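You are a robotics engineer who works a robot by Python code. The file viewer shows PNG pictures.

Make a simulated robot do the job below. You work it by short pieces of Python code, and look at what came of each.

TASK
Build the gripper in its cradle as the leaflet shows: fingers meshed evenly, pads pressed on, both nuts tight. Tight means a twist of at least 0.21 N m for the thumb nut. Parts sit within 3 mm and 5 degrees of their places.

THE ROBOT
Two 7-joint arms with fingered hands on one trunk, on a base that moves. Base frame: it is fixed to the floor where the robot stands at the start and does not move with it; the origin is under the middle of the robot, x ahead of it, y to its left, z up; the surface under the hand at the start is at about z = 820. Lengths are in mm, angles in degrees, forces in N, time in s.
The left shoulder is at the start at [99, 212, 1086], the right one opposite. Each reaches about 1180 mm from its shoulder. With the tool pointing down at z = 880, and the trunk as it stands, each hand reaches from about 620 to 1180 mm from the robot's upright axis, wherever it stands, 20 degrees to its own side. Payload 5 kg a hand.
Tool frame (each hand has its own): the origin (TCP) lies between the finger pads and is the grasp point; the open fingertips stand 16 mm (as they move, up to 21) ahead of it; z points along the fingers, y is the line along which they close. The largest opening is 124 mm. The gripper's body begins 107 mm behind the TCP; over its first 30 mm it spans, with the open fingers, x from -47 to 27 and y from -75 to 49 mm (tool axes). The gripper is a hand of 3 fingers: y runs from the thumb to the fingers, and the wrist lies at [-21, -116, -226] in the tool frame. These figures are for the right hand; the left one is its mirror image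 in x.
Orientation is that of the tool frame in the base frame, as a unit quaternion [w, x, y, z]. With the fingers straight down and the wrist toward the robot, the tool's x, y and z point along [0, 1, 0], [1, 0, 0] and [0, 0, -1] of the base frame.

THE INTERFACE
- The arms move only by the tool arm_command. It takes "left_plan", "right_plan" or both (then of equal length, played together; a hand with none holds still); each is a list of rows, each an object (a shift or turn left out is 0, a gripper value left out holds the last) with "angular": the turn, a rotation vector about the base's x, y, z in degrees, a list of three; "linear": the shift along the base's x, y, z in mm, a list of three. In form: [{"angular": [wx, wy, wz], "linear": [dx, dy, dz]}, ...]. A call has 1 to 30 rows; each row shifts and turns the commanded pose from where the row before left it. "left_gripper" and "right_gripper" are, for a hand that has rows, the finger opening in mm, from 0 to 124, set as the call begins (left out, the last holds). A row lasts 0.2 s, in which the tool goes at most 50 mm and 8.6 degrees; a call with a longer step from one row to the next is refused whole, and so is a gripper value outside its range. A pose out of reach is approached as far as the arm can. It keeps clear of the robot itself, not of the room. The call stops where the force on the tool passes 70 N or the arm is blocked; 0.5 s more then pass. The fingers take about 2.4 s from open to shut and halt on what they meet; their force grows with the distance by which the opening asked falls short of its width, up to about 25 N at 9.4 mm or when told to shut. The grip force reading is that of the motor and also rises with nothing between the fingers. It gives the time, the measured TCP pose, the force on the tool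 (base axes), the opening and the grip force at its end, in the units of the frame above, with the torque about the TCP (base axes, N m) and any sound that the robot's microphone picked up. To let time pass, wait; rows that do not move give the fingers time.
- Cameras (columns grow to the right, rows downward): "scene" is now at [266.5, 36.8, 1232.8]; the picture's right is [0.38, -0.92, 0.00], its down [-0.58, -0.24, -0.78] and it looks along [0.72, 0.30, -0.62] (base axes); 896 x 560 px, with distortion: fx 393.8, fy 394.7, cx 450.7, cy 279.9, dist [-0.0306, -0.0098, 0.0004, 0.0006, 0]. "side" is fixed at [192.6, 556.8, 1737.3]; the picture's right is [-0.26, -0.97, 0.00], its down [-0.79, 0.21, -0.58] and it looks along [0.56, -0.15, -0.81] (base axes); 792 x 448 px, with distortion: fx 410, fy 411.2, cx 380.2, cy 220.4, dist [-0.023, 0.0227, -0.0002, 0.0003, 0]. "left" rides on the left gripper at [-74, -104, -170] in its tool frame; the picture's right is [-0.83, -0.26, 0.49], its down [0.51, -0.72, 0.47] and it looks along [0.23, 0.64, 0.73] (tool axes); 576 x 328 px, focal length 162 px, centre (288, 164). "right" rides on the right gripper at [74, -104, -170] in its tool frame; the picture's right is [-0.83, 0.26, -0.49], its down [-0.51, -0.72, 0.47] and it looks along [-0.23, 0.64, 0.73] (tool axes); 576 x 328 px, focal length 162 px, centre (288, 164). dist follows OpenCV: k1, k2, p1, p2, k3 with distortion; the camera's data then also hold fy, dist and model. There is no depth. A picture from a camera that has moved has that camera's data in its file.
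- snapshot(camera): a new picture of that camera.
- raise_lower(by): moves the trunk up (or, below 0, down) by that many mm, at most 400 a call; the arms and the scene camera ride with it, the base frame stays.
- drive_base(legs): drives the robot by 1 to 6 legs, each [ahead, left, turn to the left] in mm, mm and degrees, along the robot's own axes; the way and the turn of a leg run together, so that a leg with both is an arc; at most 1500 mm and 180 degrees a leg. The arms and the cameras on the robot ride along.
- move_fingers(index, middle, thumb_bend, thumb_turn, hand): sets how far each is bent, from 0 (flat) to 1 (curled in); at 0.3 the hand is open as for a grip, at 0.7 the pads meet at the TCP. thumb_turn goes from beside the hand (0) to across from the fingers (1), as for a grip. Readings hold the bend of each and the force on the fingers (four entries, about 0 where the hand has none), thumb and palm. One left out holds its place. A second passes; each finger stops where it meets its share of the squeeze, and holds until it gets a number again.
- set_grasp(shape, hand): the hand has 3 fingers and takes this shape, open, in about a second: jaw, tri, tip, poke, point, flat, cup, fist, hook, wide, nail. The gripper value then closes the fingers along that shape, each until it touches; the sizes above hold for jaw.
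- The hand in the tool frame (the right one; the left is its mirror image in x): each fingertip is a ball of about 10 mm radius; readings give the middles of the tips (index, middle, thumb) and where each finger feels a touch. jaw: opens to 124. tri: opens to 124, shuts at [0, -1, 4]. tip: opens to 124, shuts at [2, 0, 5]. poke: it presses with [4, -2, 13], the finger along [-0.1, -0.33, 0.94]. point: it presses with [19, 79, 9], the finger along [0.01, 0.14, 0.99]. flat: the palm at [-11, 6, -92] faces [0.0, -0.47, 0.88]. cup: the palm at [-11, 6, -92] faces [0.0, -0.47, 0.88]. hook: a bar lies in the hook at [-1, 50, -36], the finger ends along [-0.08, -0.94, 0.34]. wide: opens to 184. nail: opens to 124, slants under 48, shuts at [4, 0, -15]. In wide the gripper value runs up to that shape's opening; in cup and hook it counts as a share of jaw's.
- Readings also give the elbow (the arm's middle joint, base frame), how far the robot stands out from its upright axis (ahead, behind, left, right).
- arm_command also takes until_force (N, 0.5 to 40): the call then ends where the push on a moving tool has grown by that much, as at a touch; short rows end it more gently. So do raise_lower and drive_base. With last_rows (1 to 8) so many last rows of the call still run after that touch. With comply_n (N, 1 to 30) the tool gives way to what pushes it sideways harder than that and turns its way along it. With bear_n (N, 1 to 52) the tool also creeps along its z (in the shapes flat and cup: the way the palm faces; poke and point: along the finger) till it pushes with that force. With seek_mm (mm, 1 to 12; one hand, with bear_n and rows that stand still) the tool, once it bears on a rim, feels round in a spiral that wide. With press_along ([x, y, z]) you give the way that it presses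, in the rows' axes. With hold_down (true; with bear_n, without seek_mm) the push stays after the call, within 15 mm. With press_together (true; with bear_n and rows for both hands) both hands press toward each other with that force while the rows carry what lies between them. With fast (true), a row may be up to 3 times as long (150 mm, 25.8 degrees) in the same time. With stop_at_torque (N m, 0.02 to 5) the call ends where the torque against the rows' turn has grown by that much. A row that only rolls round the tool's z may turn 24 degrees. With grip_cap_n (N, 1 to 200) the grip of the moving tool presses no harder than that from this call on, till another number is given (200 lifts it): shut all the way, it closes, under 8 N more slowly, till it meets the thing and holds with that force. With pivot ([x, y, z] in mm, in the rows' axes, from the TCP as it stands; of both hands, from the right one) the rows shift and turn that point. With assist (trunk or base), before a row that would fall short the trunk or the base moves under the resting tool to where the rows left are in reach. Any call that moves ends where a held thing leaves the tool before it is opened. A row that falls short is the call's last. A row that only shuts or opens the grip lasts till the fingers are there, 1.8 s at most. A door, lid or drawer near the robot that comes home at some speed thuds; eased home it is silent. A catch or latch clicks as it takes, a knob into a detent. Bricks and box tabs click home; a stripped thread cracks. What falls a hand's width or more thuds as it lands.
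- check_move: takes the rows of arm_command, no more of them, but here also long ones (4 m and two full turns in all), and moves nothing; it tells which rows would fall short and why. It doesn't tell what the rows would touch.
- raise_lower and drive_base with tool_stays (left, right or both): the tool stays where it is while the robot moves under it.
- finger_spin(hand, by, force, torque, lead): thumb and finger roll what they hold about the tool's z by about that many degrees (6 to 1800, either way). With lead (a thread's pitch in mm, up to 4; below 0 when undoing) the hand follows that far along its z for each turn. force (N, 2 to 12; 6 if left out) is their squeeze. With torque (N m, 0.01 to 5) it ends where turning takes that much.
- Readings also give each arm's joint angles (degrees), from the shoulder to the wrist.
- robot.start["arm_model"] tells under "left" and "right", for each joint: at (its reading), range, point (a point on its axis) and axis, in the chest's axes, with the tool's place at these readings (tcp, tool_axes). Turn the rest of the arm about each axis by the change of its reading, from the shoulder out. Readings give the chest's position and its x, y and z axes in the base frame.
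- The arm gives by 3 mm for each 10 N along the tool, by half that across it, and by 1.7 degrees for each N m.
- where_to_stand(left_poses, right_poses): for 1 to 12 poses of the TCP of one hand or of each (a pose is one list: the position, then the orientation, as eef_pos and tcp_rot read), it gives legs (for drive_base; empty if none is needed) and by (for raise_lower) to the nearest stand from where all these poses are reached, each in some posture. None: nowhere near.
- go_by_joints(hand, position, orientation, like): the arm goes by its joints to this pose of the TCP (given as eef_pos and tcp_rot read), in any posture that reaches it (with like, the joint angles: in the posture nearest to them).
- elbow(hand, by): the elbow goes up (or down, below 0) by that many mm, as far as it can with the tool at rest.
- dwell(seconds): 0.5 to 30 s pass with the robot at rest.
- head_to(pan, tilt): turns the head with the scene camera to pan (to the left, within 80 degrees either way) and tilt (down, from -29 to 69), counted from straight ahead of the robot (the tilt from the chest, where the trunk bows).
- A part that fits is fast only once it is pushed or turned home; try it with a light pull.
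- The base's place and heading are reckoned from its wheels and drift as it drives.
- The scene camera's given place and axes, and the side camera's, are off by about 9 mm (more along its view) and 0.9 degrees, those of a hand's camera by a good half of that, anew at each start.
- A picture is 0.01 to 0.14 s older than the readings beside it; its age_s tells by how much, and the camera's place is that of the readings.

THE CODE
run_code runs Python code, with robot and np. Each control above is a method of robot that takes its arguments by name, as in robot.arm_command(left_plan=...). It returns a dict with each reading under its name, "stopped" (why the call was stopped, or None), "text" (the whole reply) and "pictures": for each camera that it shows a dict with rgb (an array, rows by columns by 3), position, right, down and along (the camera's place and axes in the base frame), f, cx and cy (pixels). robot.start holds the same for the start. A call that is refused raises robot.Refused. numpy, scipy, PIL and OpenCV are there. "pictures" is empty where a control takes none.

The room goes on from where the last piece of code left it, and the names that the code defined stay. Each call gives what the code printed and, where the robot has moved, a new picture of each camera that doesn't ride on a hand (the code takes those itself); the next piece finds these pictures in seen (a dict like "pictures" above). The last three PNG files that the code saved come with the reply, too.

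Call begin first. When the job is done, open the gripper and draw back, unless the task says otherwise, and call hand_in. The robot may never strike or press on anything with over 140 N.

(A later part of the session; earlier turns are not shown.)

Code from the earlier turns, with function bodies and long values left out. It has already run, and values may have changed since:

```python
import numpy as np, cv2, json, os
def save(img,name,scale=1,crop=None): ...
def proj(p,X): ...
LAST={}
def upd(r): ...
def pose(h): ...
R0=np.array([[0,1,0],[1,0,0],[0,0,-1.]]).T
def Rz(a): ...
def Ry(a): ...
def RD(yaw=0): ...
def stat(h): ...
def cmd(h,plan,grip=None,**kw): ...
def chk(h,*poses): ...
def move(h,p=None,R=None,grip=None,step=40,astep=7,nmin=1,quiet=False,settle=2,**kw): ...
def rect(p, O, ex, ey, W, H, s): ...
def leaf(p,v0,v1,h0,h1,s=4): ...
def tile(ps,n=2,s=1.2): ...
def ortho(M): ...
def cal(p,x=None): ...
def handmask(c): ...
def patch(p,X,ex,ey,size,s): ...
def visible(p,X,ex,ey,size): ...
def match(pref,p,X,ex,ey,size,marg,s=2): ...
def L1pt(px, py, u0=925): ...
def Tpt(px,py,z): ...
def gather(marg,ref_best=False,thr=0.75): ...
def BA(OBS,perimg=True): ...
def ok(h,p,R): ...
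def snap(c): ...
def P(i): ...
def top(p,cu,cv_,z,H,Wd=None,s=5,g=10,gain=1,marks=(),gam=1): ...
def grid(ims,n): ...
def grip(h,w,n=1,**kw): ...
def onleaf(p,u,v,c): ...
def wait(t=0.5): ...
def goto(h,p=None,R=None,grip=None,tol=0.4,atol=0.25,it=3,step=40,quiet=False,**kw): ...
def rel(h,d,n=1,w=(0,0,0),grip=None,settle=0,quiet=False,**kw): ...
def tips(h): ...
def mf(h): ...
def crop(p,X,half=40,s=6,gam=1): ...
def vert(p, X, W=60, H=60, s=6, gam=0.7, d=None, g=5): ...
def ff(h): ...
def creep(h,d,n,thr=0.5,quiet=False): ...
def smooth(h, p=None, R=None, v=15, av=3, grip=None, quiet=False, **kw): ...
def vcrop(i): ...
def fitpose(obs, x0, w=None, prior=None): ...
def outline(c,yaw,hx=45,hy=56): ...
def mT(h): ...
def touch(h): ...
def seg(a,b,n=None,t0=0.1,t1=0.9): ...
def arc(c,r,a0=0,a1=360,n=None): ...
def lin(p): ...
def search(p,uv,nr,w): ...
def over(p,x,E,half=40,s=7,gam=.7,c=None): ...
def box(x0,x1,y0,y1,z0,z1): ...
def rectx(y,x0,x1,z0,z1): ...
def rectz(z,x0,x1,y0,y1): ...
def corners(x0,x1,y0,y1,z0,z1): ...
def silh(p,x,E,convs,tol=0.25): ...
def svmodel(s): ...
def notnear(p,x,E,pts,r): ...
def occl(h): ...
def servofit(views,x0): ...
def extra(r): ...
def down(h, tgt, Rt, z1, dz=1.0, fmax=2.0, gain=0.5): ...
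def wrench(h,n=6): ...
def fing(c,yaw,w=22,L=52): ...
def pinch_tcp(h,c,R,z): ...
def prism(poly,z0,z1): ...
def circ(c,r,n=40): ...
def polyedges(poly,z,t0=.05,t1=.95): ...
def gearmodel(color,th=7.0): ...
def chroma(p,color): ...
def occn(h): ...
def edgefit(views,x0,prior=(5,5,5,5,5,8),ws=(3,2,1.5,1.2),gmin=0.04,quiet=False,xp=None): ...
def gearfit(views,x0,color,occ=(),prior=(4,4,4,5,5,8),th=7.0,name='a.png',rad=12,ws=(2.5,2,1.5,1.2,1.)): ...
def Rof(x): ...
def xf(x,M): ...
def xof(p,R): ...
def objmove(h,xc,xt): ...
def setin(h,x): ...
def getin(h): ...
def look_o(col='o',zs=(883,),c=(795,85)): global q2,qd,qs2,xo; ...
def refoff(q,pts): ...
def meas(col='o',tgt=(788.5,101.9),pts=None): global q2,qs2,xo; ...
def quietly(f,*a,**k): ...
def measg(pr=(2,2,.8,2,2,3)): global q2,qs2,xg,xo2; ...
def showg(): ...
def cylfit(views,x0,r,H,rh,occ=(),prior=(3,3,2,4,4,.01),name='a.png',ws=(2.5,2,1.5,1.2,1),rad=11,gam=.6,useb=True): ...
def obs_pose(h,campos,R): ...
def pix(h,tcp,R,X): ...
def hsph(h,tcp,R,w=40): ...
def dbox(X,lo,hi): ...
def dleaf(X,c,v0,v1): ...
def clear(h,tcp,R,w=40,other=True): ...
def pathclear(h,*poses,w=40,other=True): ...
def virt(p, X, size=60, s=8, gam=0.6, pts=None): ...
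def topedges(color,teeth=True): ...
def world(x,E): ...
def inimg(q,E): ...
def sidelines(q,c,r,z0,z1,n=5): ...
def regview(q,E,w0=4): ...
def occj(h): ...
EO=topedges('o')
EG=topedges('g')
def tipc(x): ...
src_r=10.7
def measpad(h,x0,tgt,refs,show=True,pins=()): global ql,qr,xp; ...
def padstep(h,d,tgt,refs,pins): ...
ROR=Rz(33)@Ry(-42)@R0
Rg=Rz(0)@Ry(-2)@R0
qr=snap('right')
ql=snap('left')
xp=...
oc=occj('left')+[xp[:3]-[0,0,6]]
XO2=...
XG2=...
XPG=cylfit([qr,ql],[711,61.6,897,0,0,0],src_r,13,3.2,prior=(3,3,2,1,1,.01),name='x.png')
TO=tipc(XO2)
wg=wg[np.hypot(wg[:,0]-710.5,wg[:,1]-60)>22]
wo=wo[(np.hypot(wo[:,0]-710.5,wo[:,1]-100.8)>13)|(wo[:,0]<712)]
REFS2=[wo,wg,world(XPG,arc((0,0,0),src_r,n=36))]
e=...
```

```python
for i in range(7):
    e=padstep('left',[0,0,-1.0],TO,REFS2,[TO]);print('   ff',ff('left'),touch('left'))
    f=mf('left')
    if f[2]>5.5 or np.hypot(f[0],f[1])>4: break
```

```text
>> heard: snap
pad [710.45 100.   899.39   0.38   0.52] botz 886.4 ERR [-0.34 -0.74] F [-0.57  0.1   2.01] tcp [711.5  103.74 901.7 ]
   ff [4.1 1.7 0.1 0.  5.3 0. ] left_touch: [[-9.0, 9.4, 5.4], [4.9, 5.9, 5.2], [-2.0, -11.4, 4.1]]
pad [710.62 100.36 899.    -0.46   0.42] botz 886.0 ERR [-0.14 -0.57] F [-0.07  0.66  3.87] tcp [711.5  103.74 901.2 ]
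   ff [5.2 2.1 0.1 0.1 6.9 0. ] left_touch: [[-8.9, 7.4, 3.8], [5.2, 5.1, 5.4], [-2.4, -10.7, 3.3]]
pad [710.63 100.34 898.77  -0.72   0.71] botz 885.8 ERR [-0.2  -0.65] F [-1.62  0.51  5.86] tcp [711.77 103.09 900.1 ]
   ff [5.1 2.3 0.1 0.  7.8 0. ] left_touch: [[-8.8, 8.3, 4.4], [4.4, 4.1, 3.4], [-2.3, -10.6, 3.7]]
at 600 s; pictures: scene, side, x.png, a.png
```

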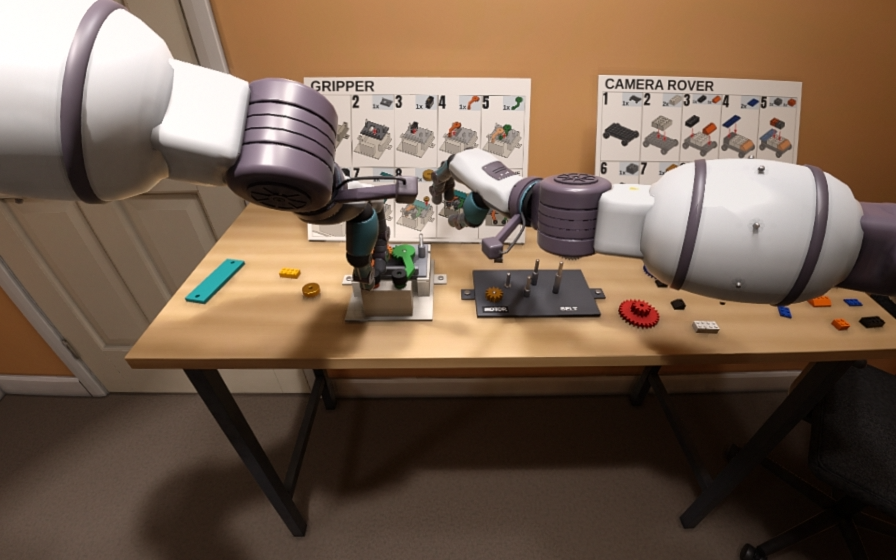

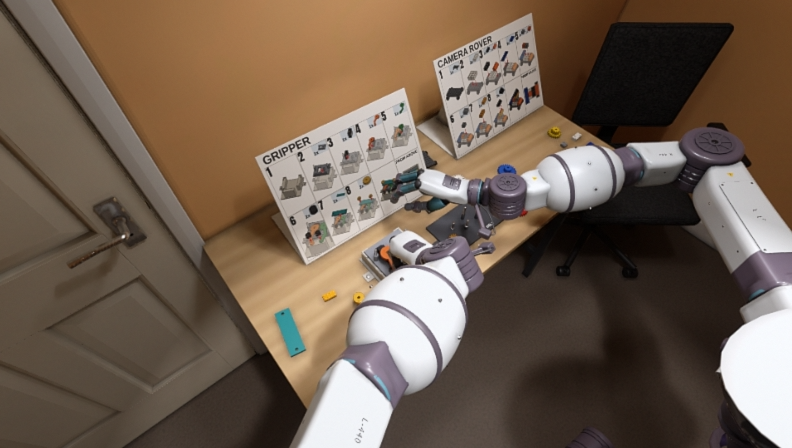

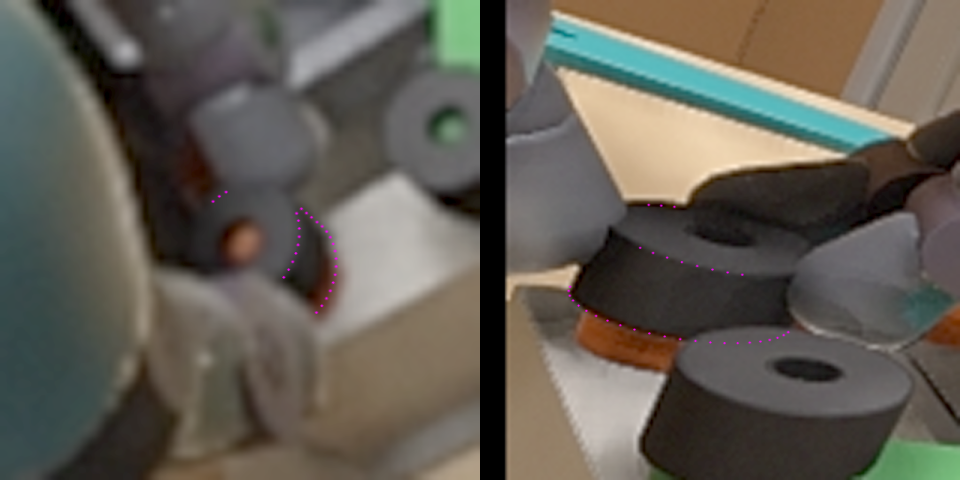

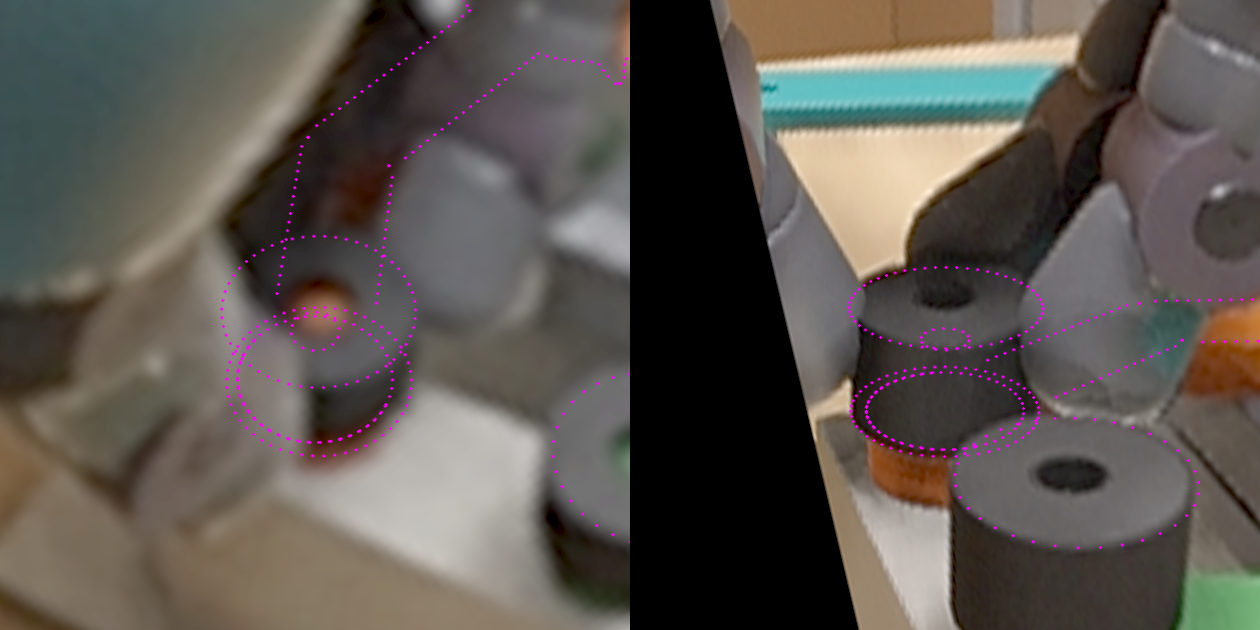

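```python
rel('left',[0,0.5,2.0],settle=4,quiet=True);print(pose('left')[0],mf('left'),ff('left'))
rel('left',[0,0.5,1.2],settle=4,quiet=True);print(pose('left')[0],mf('left'),ff('left'))
for w in (15,19,25):
    grip('left',w,3);print(w,LAST['left_width'],pose('left')[0],mf('left'),ff('left'))
smooth('left',pose('left')[0]+[0,0,40],v=6)
qr=snap('right');ql=snap('left')
save(np.hstack([virt(q,[710,82,890],90,8,gam=.55) for q in (ql,qr)]),'a.png')
```

```text
[711.65 103.57 901.1 ] [-0.33 -0.6   2.75] [5.8 1.8 0.  0.  6.7 0.1]
[710.44 104.83 901.1 ] [-0.01 -0.06 -0.3 ] [3.8 0.6 0.1 0.  4.2 0. ]
15 13.4 [710.53 104.79 901.2 ] [-0.41  0.14  0.03] [0.1 0.1 0.  0.  0.1 0. ]
19 18.7 [710.44 104.83 901.1 ] [-0.07  0.23  0.05] [0.  0.  0.  0.1 0.4 0. ]
25 24.0 [710.53 104.79 901.1 ] [-0.03 -0.03  0.18] [0.1 0.  0.  0.  0.1 0. ]
left p [711.33 104.89 941.2 ] yaw -0.0 tilt 2.4 F [ 0.02 -0.22  0.  ] T [-0.02  0.01 -0.01] w 24.0 g 0.0 ff [0.0, 0.1, 0.1, 0.0, 0.0, 0.0] stop None
at 608 s; pictures: scene, side, a.png
```

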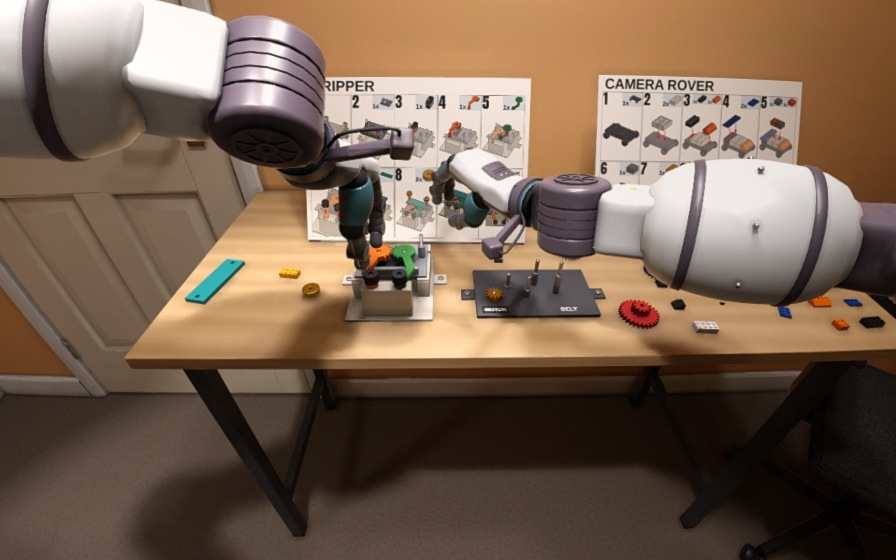

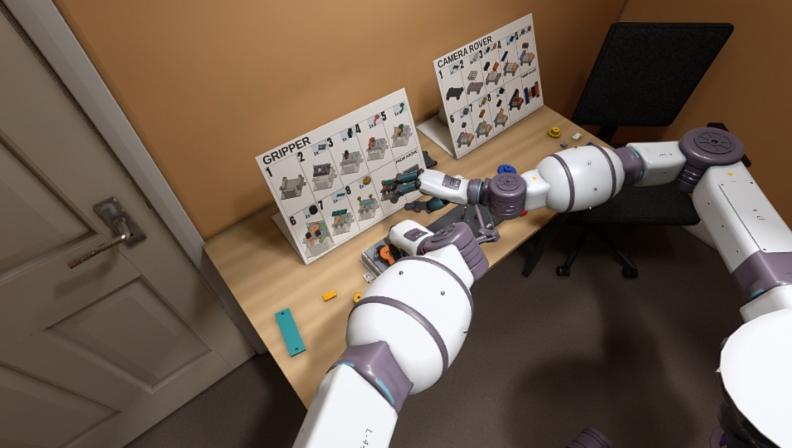

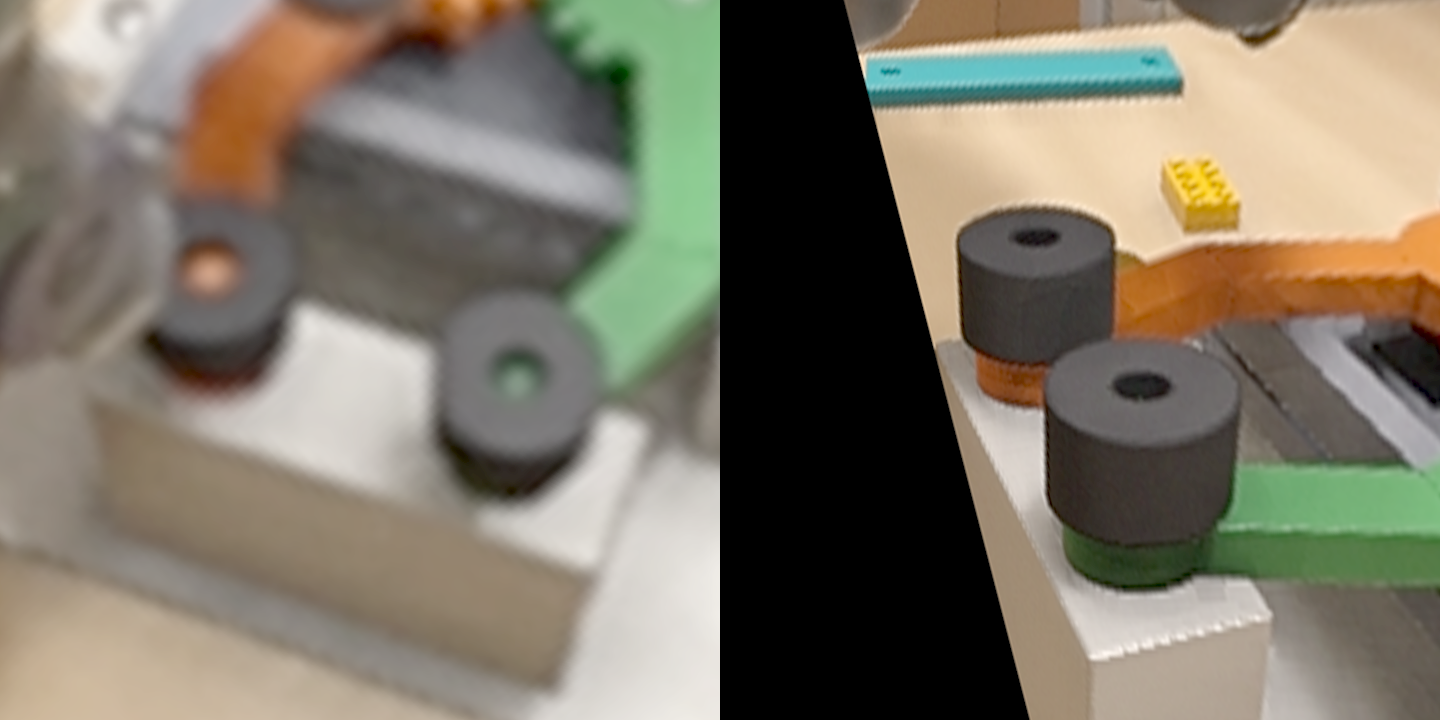

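```python
for yw in (73,-107):
    for z in (900,822): print(yw,z,ok('left',np.array([795,392,z]),RD(yw)))
b1=(np.array([715,150,985.]),Rg);b2=(np.array([800,380,960.]),RD(0))
print(pathclear('left',b1,b2,w=30))
smooth('left',*b1,v=12);smooth('left',*b2,v=25)
ql=snap('left');qs=snap('scene');qd=snap('side')
save(np.hstack([top(q,795,392,827,140,90,s=5) for q in (ql,qs,qd)]),'a.png')
```

```text
73 900 True
73 822 True
-107 900 True
-107 822 True
{'table': (103, 0), 'cradle': (14, 9), 'leaf1': (156, 6), 'leaf2': (442, 6), 'wall': (282, 8), 'other': (100, 8)}
14
left p [715.43 151.17 983.8 ] yaw -0.0 tilt 1.8 F [ 1.05 -0.87  0.2 ] T [-0.01 -0.02 -0.01] w 24.0 g 0.1 ff [0.0, 0.1, 0.0, 0.0, 0.0, 0.0] stop None
left p [798.52 379.15 960.7 ] yaw -0.3 tilt 0.3 F [-0.21 -0.24  0.  ] T [ 0.02 -0.04  0.  ] w 24.0 g 0.0 ff [0.1, 0.0, 0.0, 0.1, 0.0, 0.0] stop None
at 613 s; pictures: scene, side, a.png
```

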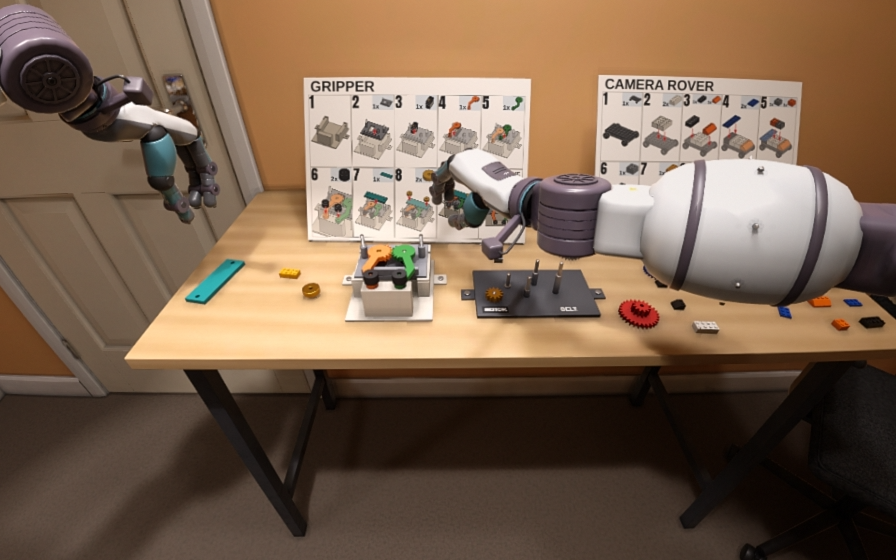

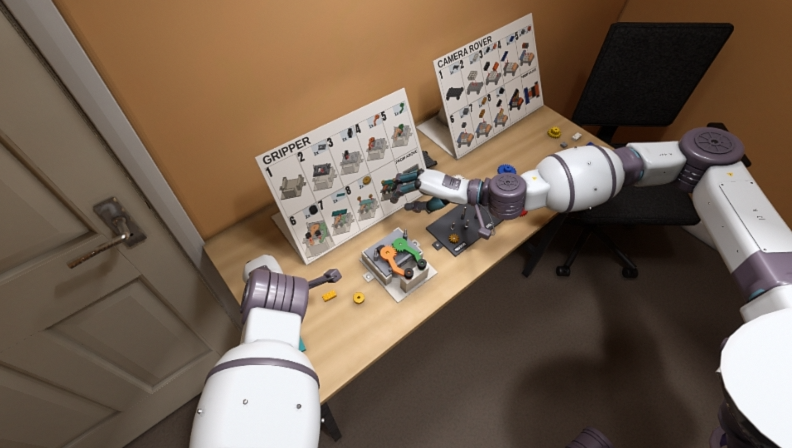

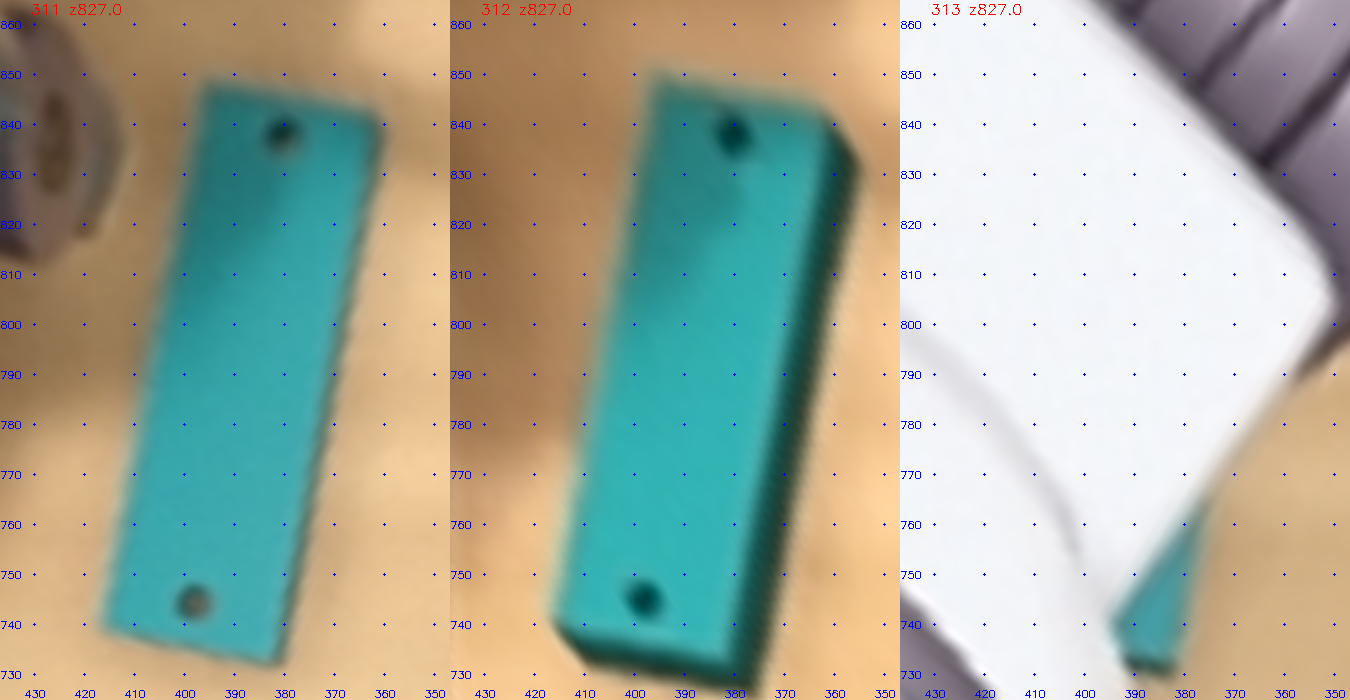

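```python
RF=Rz(20)@Ry(-25)@R0
pf=obs_pose('right',(650,82,1070),RF);print(pf,clear('right',pf,RF,25),pix('right',pf,RF,[710,82,897]),pix('right',pf,RF,[790,82,885]),ok('right',pf,RF))
m1=(pose('right')[0]+[-15,-10,75],ROR)
print(pathclear('right',m1,(pf,RF),w=25))
```

```text
[831.39  69.27 959.88] {'table': (114, 0), 'cradle': (24, 0), 'leaf1': (102, 9), 'leaf2': (375, 9), 'wall': (280, 10), 'other': (189, 19)} [185.9  311.09 122.48] [240.29 244.73 200.27] True
{'table': (67, 0), 'cradle': (21, 0), 'leaf1': (53, 9), 'leaf2': (273, 14), 'wall': (251, 9), 'other': (189, 19)}
21
at 613 s; pictures: scene, side
```

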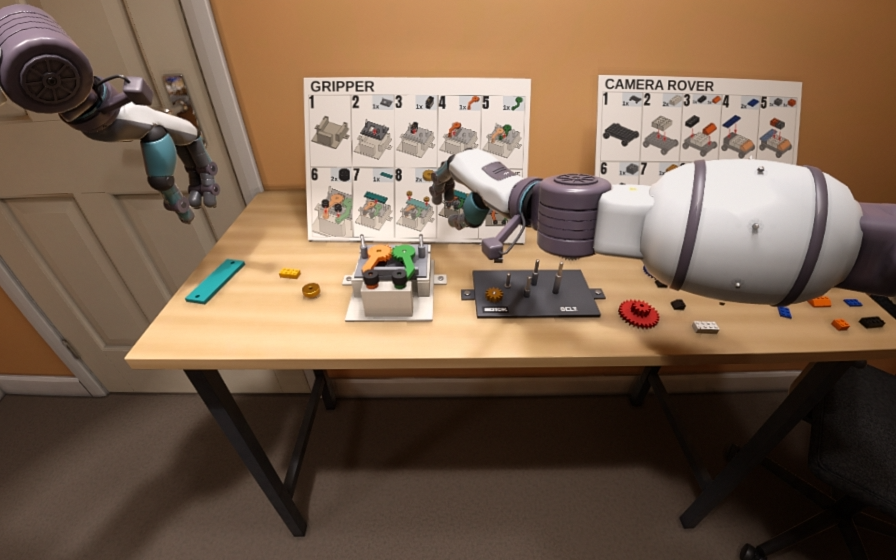

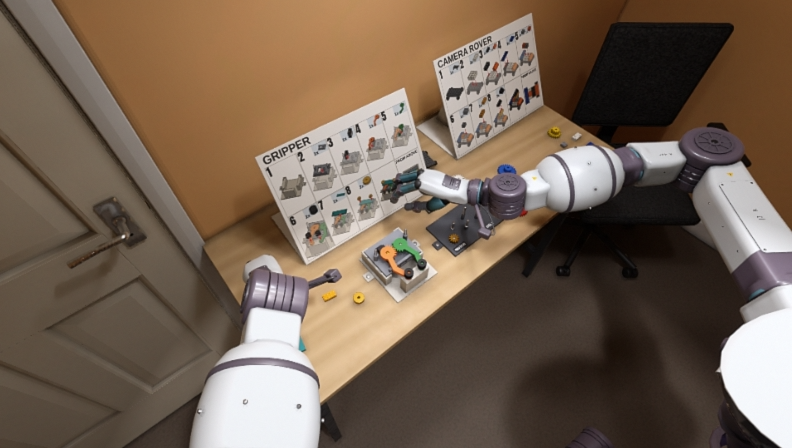

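```python
qobs=snap('right')
smooth('right',*m1,v=12)
pf=obs_pose('right',(635,82,1068),RF)
smooth('right',pf,RF,v=12,av=3);wait(.5)
qr=snap('right');qs=snap('scene')
save(np.hstack([top(qr,760,82,z,150,130,s=6,gam=.7) for z in (884.5,898)]),'a.png');save(qr['rgb'],'b.png',2)
```

```text
right p [854.32 -21.03 992.9 ] yaw 32.8 tilt 42.2 F [-0.79  0.44  0.  ] T [-0.01 -0.03  0.03] w 25.0 g 0.1 ff [0.1, 0.0, 0.0, 0.0, 0.0, 0.0] stop None
right p [814.88  70.02 959.3 ] yaw 19.8 tilt 24.8 F [0.3 0.2 0.6] T [-0.04 -0.01  0.  ] w 25.0 g 0.1 ff [0.0, 0.1, 0.0, 0.1, 0.0, 0.0] stop None
at 620 s; pictures: scene, side, a.png, b.png
```

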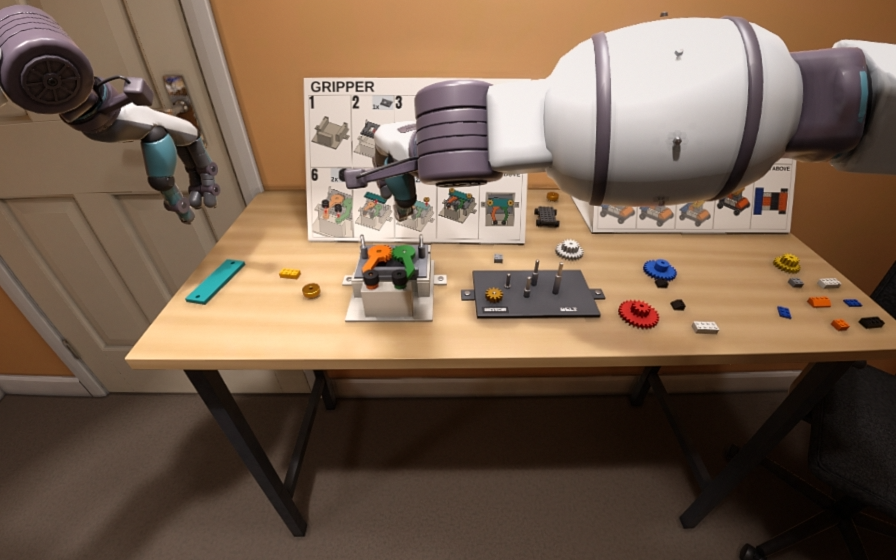

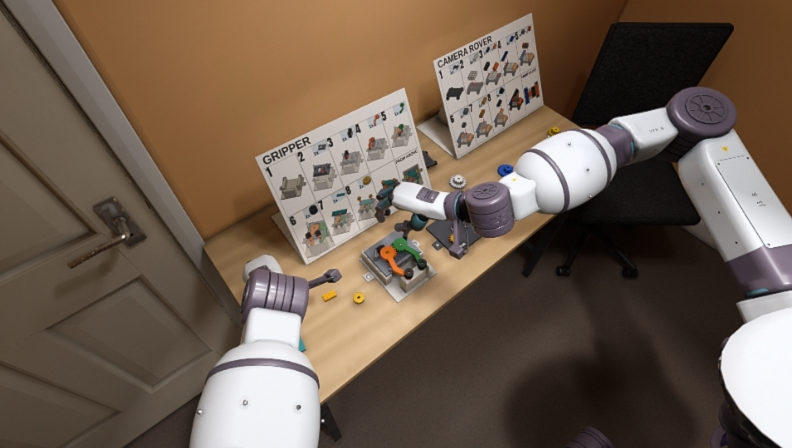

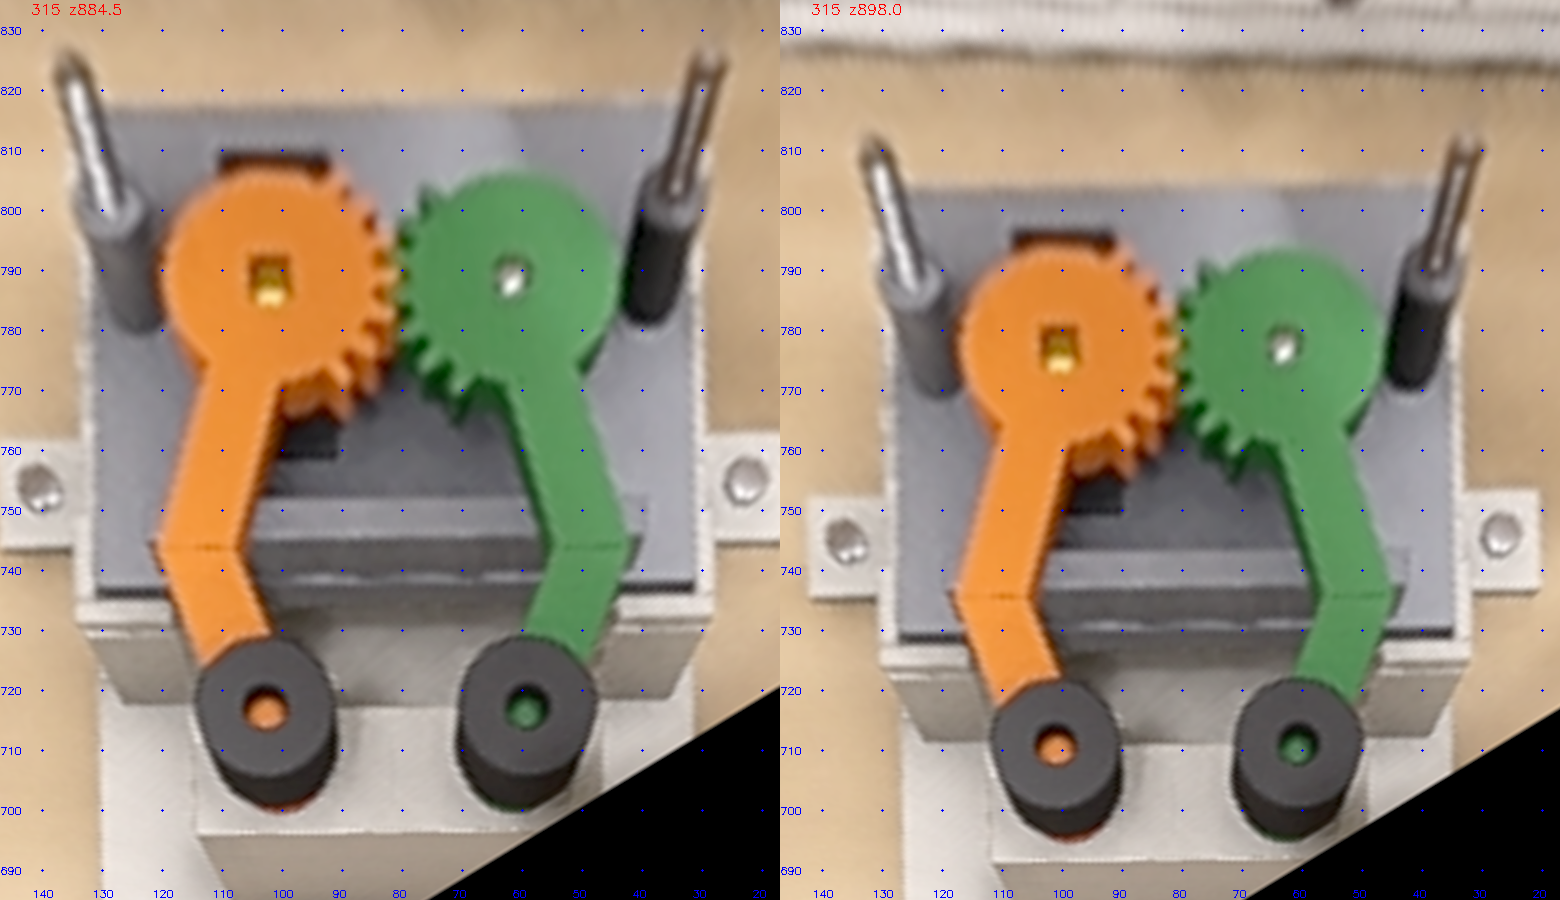

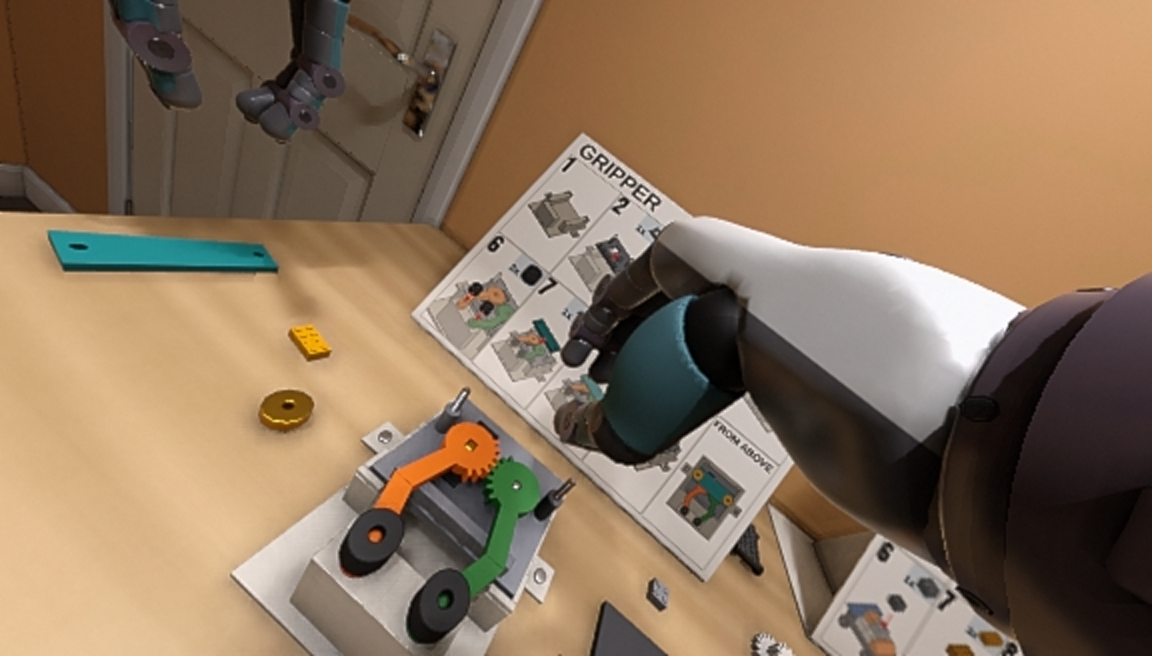

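```python
qfront=qr
upd(robot.set_grasp(shape='nail',hand='left'))
grip('left',46,6,grip_cap_n=200)
smooth('left',[791,389,900],RD(79.3),v=15,av=5)
print(LAST['left_fingertips'])
ql=snap('left');qs=snap('scene');qr=snap('right')
save(np.hstack([top(q,792,389,826.5,130,70,s=6) for q in (ql,qs,qr)]),'a.png')
```

```text
left p [791.84 390.16 900.6 ] yaw 79.3 tilt 0.4 F [-0.75 -0.23  0.1 ] T [0.01 0.03 0.01] w 45.6 g 0.0 ff [0.1, 0.0, 0.0, 0.0, 0.0, 0.0] stop None
[[-3.0, 33.1, -15.0], [12.9, -5.6, -57.2], [-3.1, -34.0, -15.9]]
at 628 s; pictures: scene, side, a.png
```

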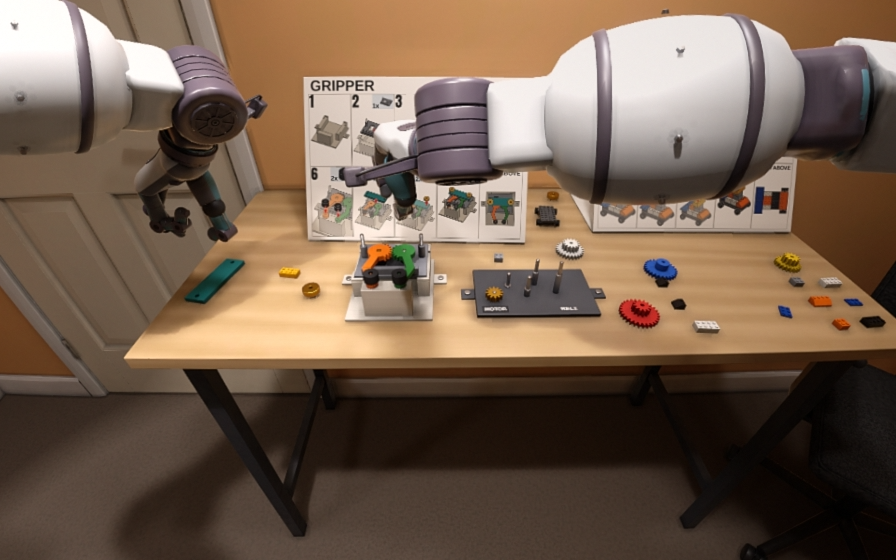

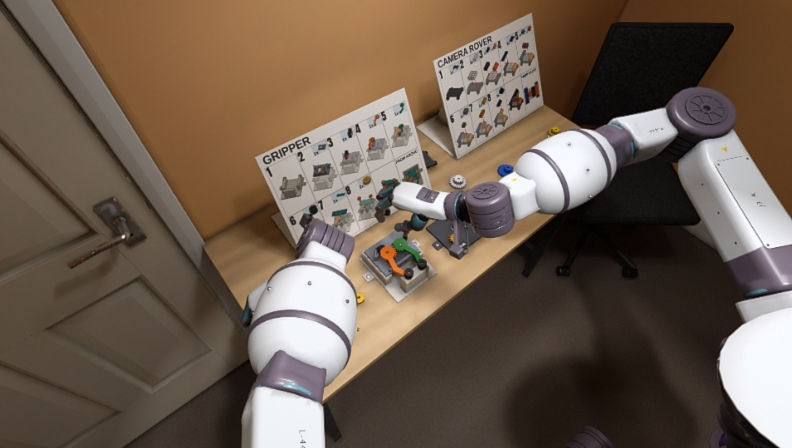

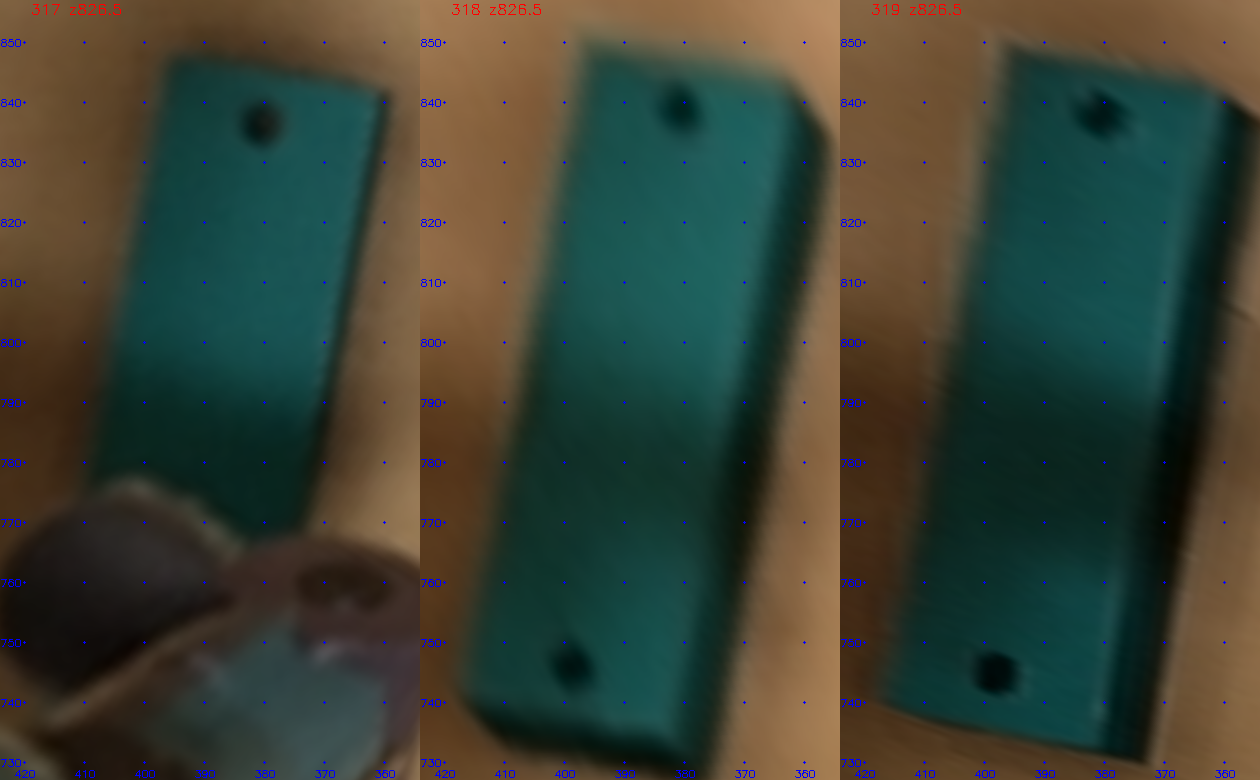

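```python
BL,BW,BT,BH=111.0,34.8,6.0,47.2
def barE(q,x,holes=True):
    Et=rectz(0,-BL/2,BL/2,-BW/2,BW/2)
    Eb=rectz(-BT,-BL/2,BL/2,-BW/2,BW/2);cv_=[prism([(-BL/2,-BW/2),(BL/2,-BW/2),(BL/2,BW/2),(-BL/2,BW/2)],-BT,0)]
    E=[Et,Eb[silh(q,x,Eb,cv_,.1)]]
    if holes: E+=[arc((s*BH,0,0),3.5,n=16) for s in(-1,1)]
    return np.vstack(E)
def barfit(views,x0,occ=(),prior=(3,3,2,3,3,4),rad=13,name='x.png',ws=(2.5,2,1.5,1.2,1),gam=.6,quiet=False):
    x=np.array(x0,float);Vw=[]
    for q in views:
        E=barE(q,x);E=E[notnear(q,x,E,occ,rad)]
        uv=proj(q,xf(x,E[:,:3]));H_,W_=q['rgb'].shape[:2];E=E[(uv[:,0]>3)&(uv[:,0]<W_-4)&(uv[:,1]>3)&(uv[:,1]<H_-4)]
        Vw.append((q,E))
    x=edgefit(Vw,x,prior=prior,ws=ws,gmin=.02,quiet=quiet)
    ims=[]
    for q,E in Vw:
        sc=q['f']/((x[:3]-q['position'])@q['along']);h=int(68*sc*1.15)
        ims.append(cv2.resize(over(q,x,E,h,int(np.ceil(300/h)),gam,c=x[:3]),(560,560),interpolation=cv2.INTER_AREA))
    save(np.hstack(ims),name);return x
XB=barfit([ql,qs,qr,P(311)],[791.5,389.3,826,0,0,-10.9],occ=occn('left'),prior=(3,3,1,.1,.1,3))
Rb=RD(XB[5]+90)
pb=pinch_tcp('left',XB,Rb,835);print(pb)
goto('left',pb,Rb,it=2);print(tips('left'))
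ql=snap('left');qs=snap('scene');qr=snap('right')
save(np.hstack([virt(q,XB[:3],130,4.5) for q in (ql,qs,qr)]),'a.png')
```

```text
x [789.56 387.47 827.79   0.11  -0.1  -10.54] sd [0.21 0.31 0.42 0.1  0.09 0.2 ] medres px 0.25 off [ 0.12 -0.29  0.04 -0.09  0.27  0.27 -0.35  0.24]
[786.65 388.47 835.  ]
left p [786.28 388.25 834.1 ] yaw 79.2 tilt 0.3 F [ 0.39  0.16 -0.2 ] T [0. 0. 0.] w 45.6 g 0.1 ff [0.1, 0.0, 0.0, 0.0, 0.0, 0.0] stop None
[[795.34 420.16 849.23]
 [772.28 385.01 891.22]
 [782.89 354.23 849.89]]
at 630 s; pictures: scene, side, a.png
```

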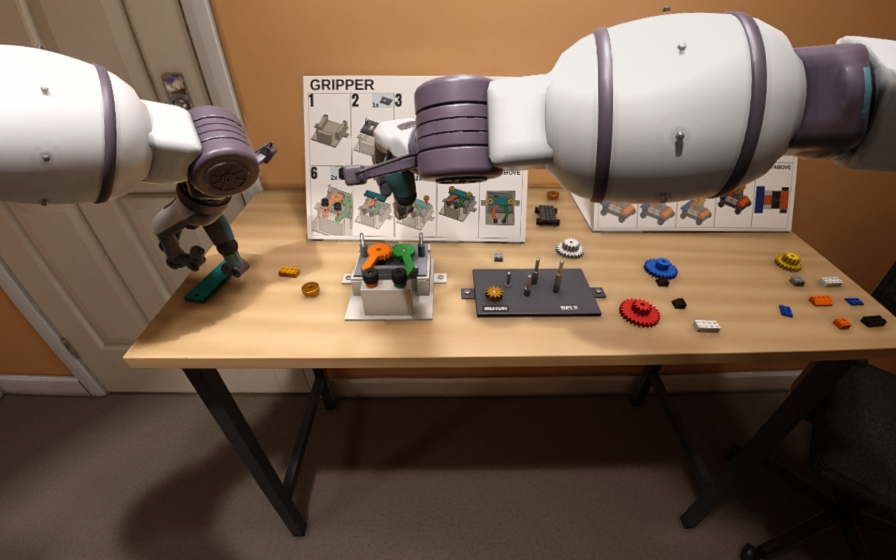

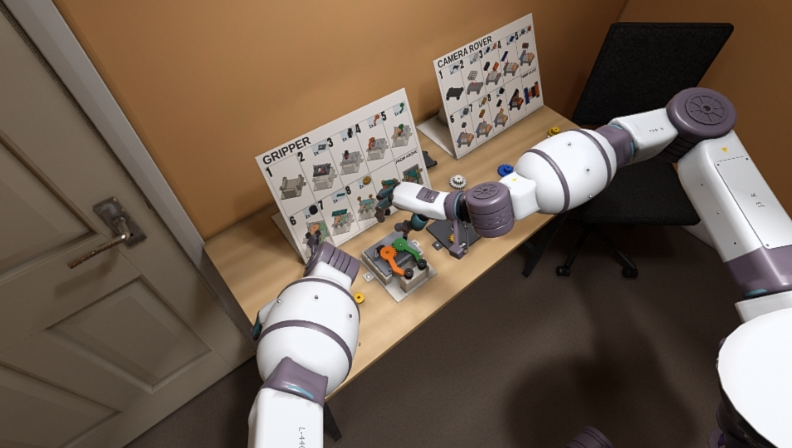

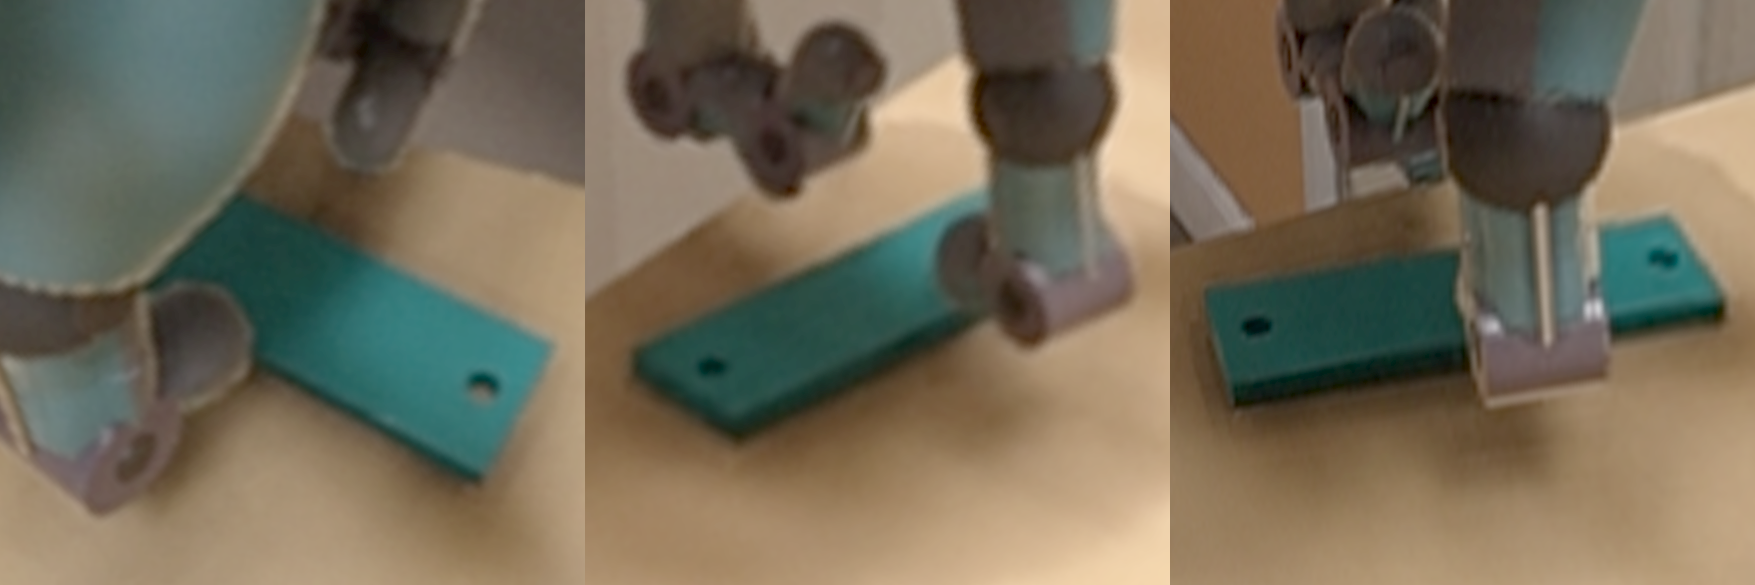

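```python
t=tips('left');p,R=pose('left')
oc=[t[0],t[2]]+[t[2]+R@np.array([0,-.95,-.3])*k for k in(10,20,30)]+[t[0]+R@np.array([0,.93,-.35])*k for k in(10,20,30)]+[t[2]+R@np.array([0,-28,-9-k]) for k in range(0,80,12)]+[p+R@np.array([x_,-45,-k]) for k in range(40,110,12) for x_ in(-8,8)]
XB1=barfit([ql,qr],[791,389,827,0,0,-10.7],occ=oc,prior=(3,3,.5,.1,.1,3),rad=15)
mk=[(a[0],a[1],3.5) for a in xf(XB1,[[BH,0,0],[-BH,0,0]])]+[(a[0],a[1]) for a in xf(XB1,[[sx*BL/2,sy*BW/2,0] for sx in(-1,1) for sy in(-1,1)])]+[(a[0],a[1],10) for a in (t[0],t[2])]
save(np.hstack([top(q,792,389,827,130,90,s=6,marks=mk,gam=.7) for q in (ql,qs,qr)]),'a.png')
```

```text
x [789.71 387.2  827.55   0.02  -0.03 -10.63] sd [0.26 0.43 0.42 0.1  0.1  0.38] medres px 0.15 off [-0.16 -0.11  0.18 -0.05]
at 630 s; pictures: x.png, a.png
```

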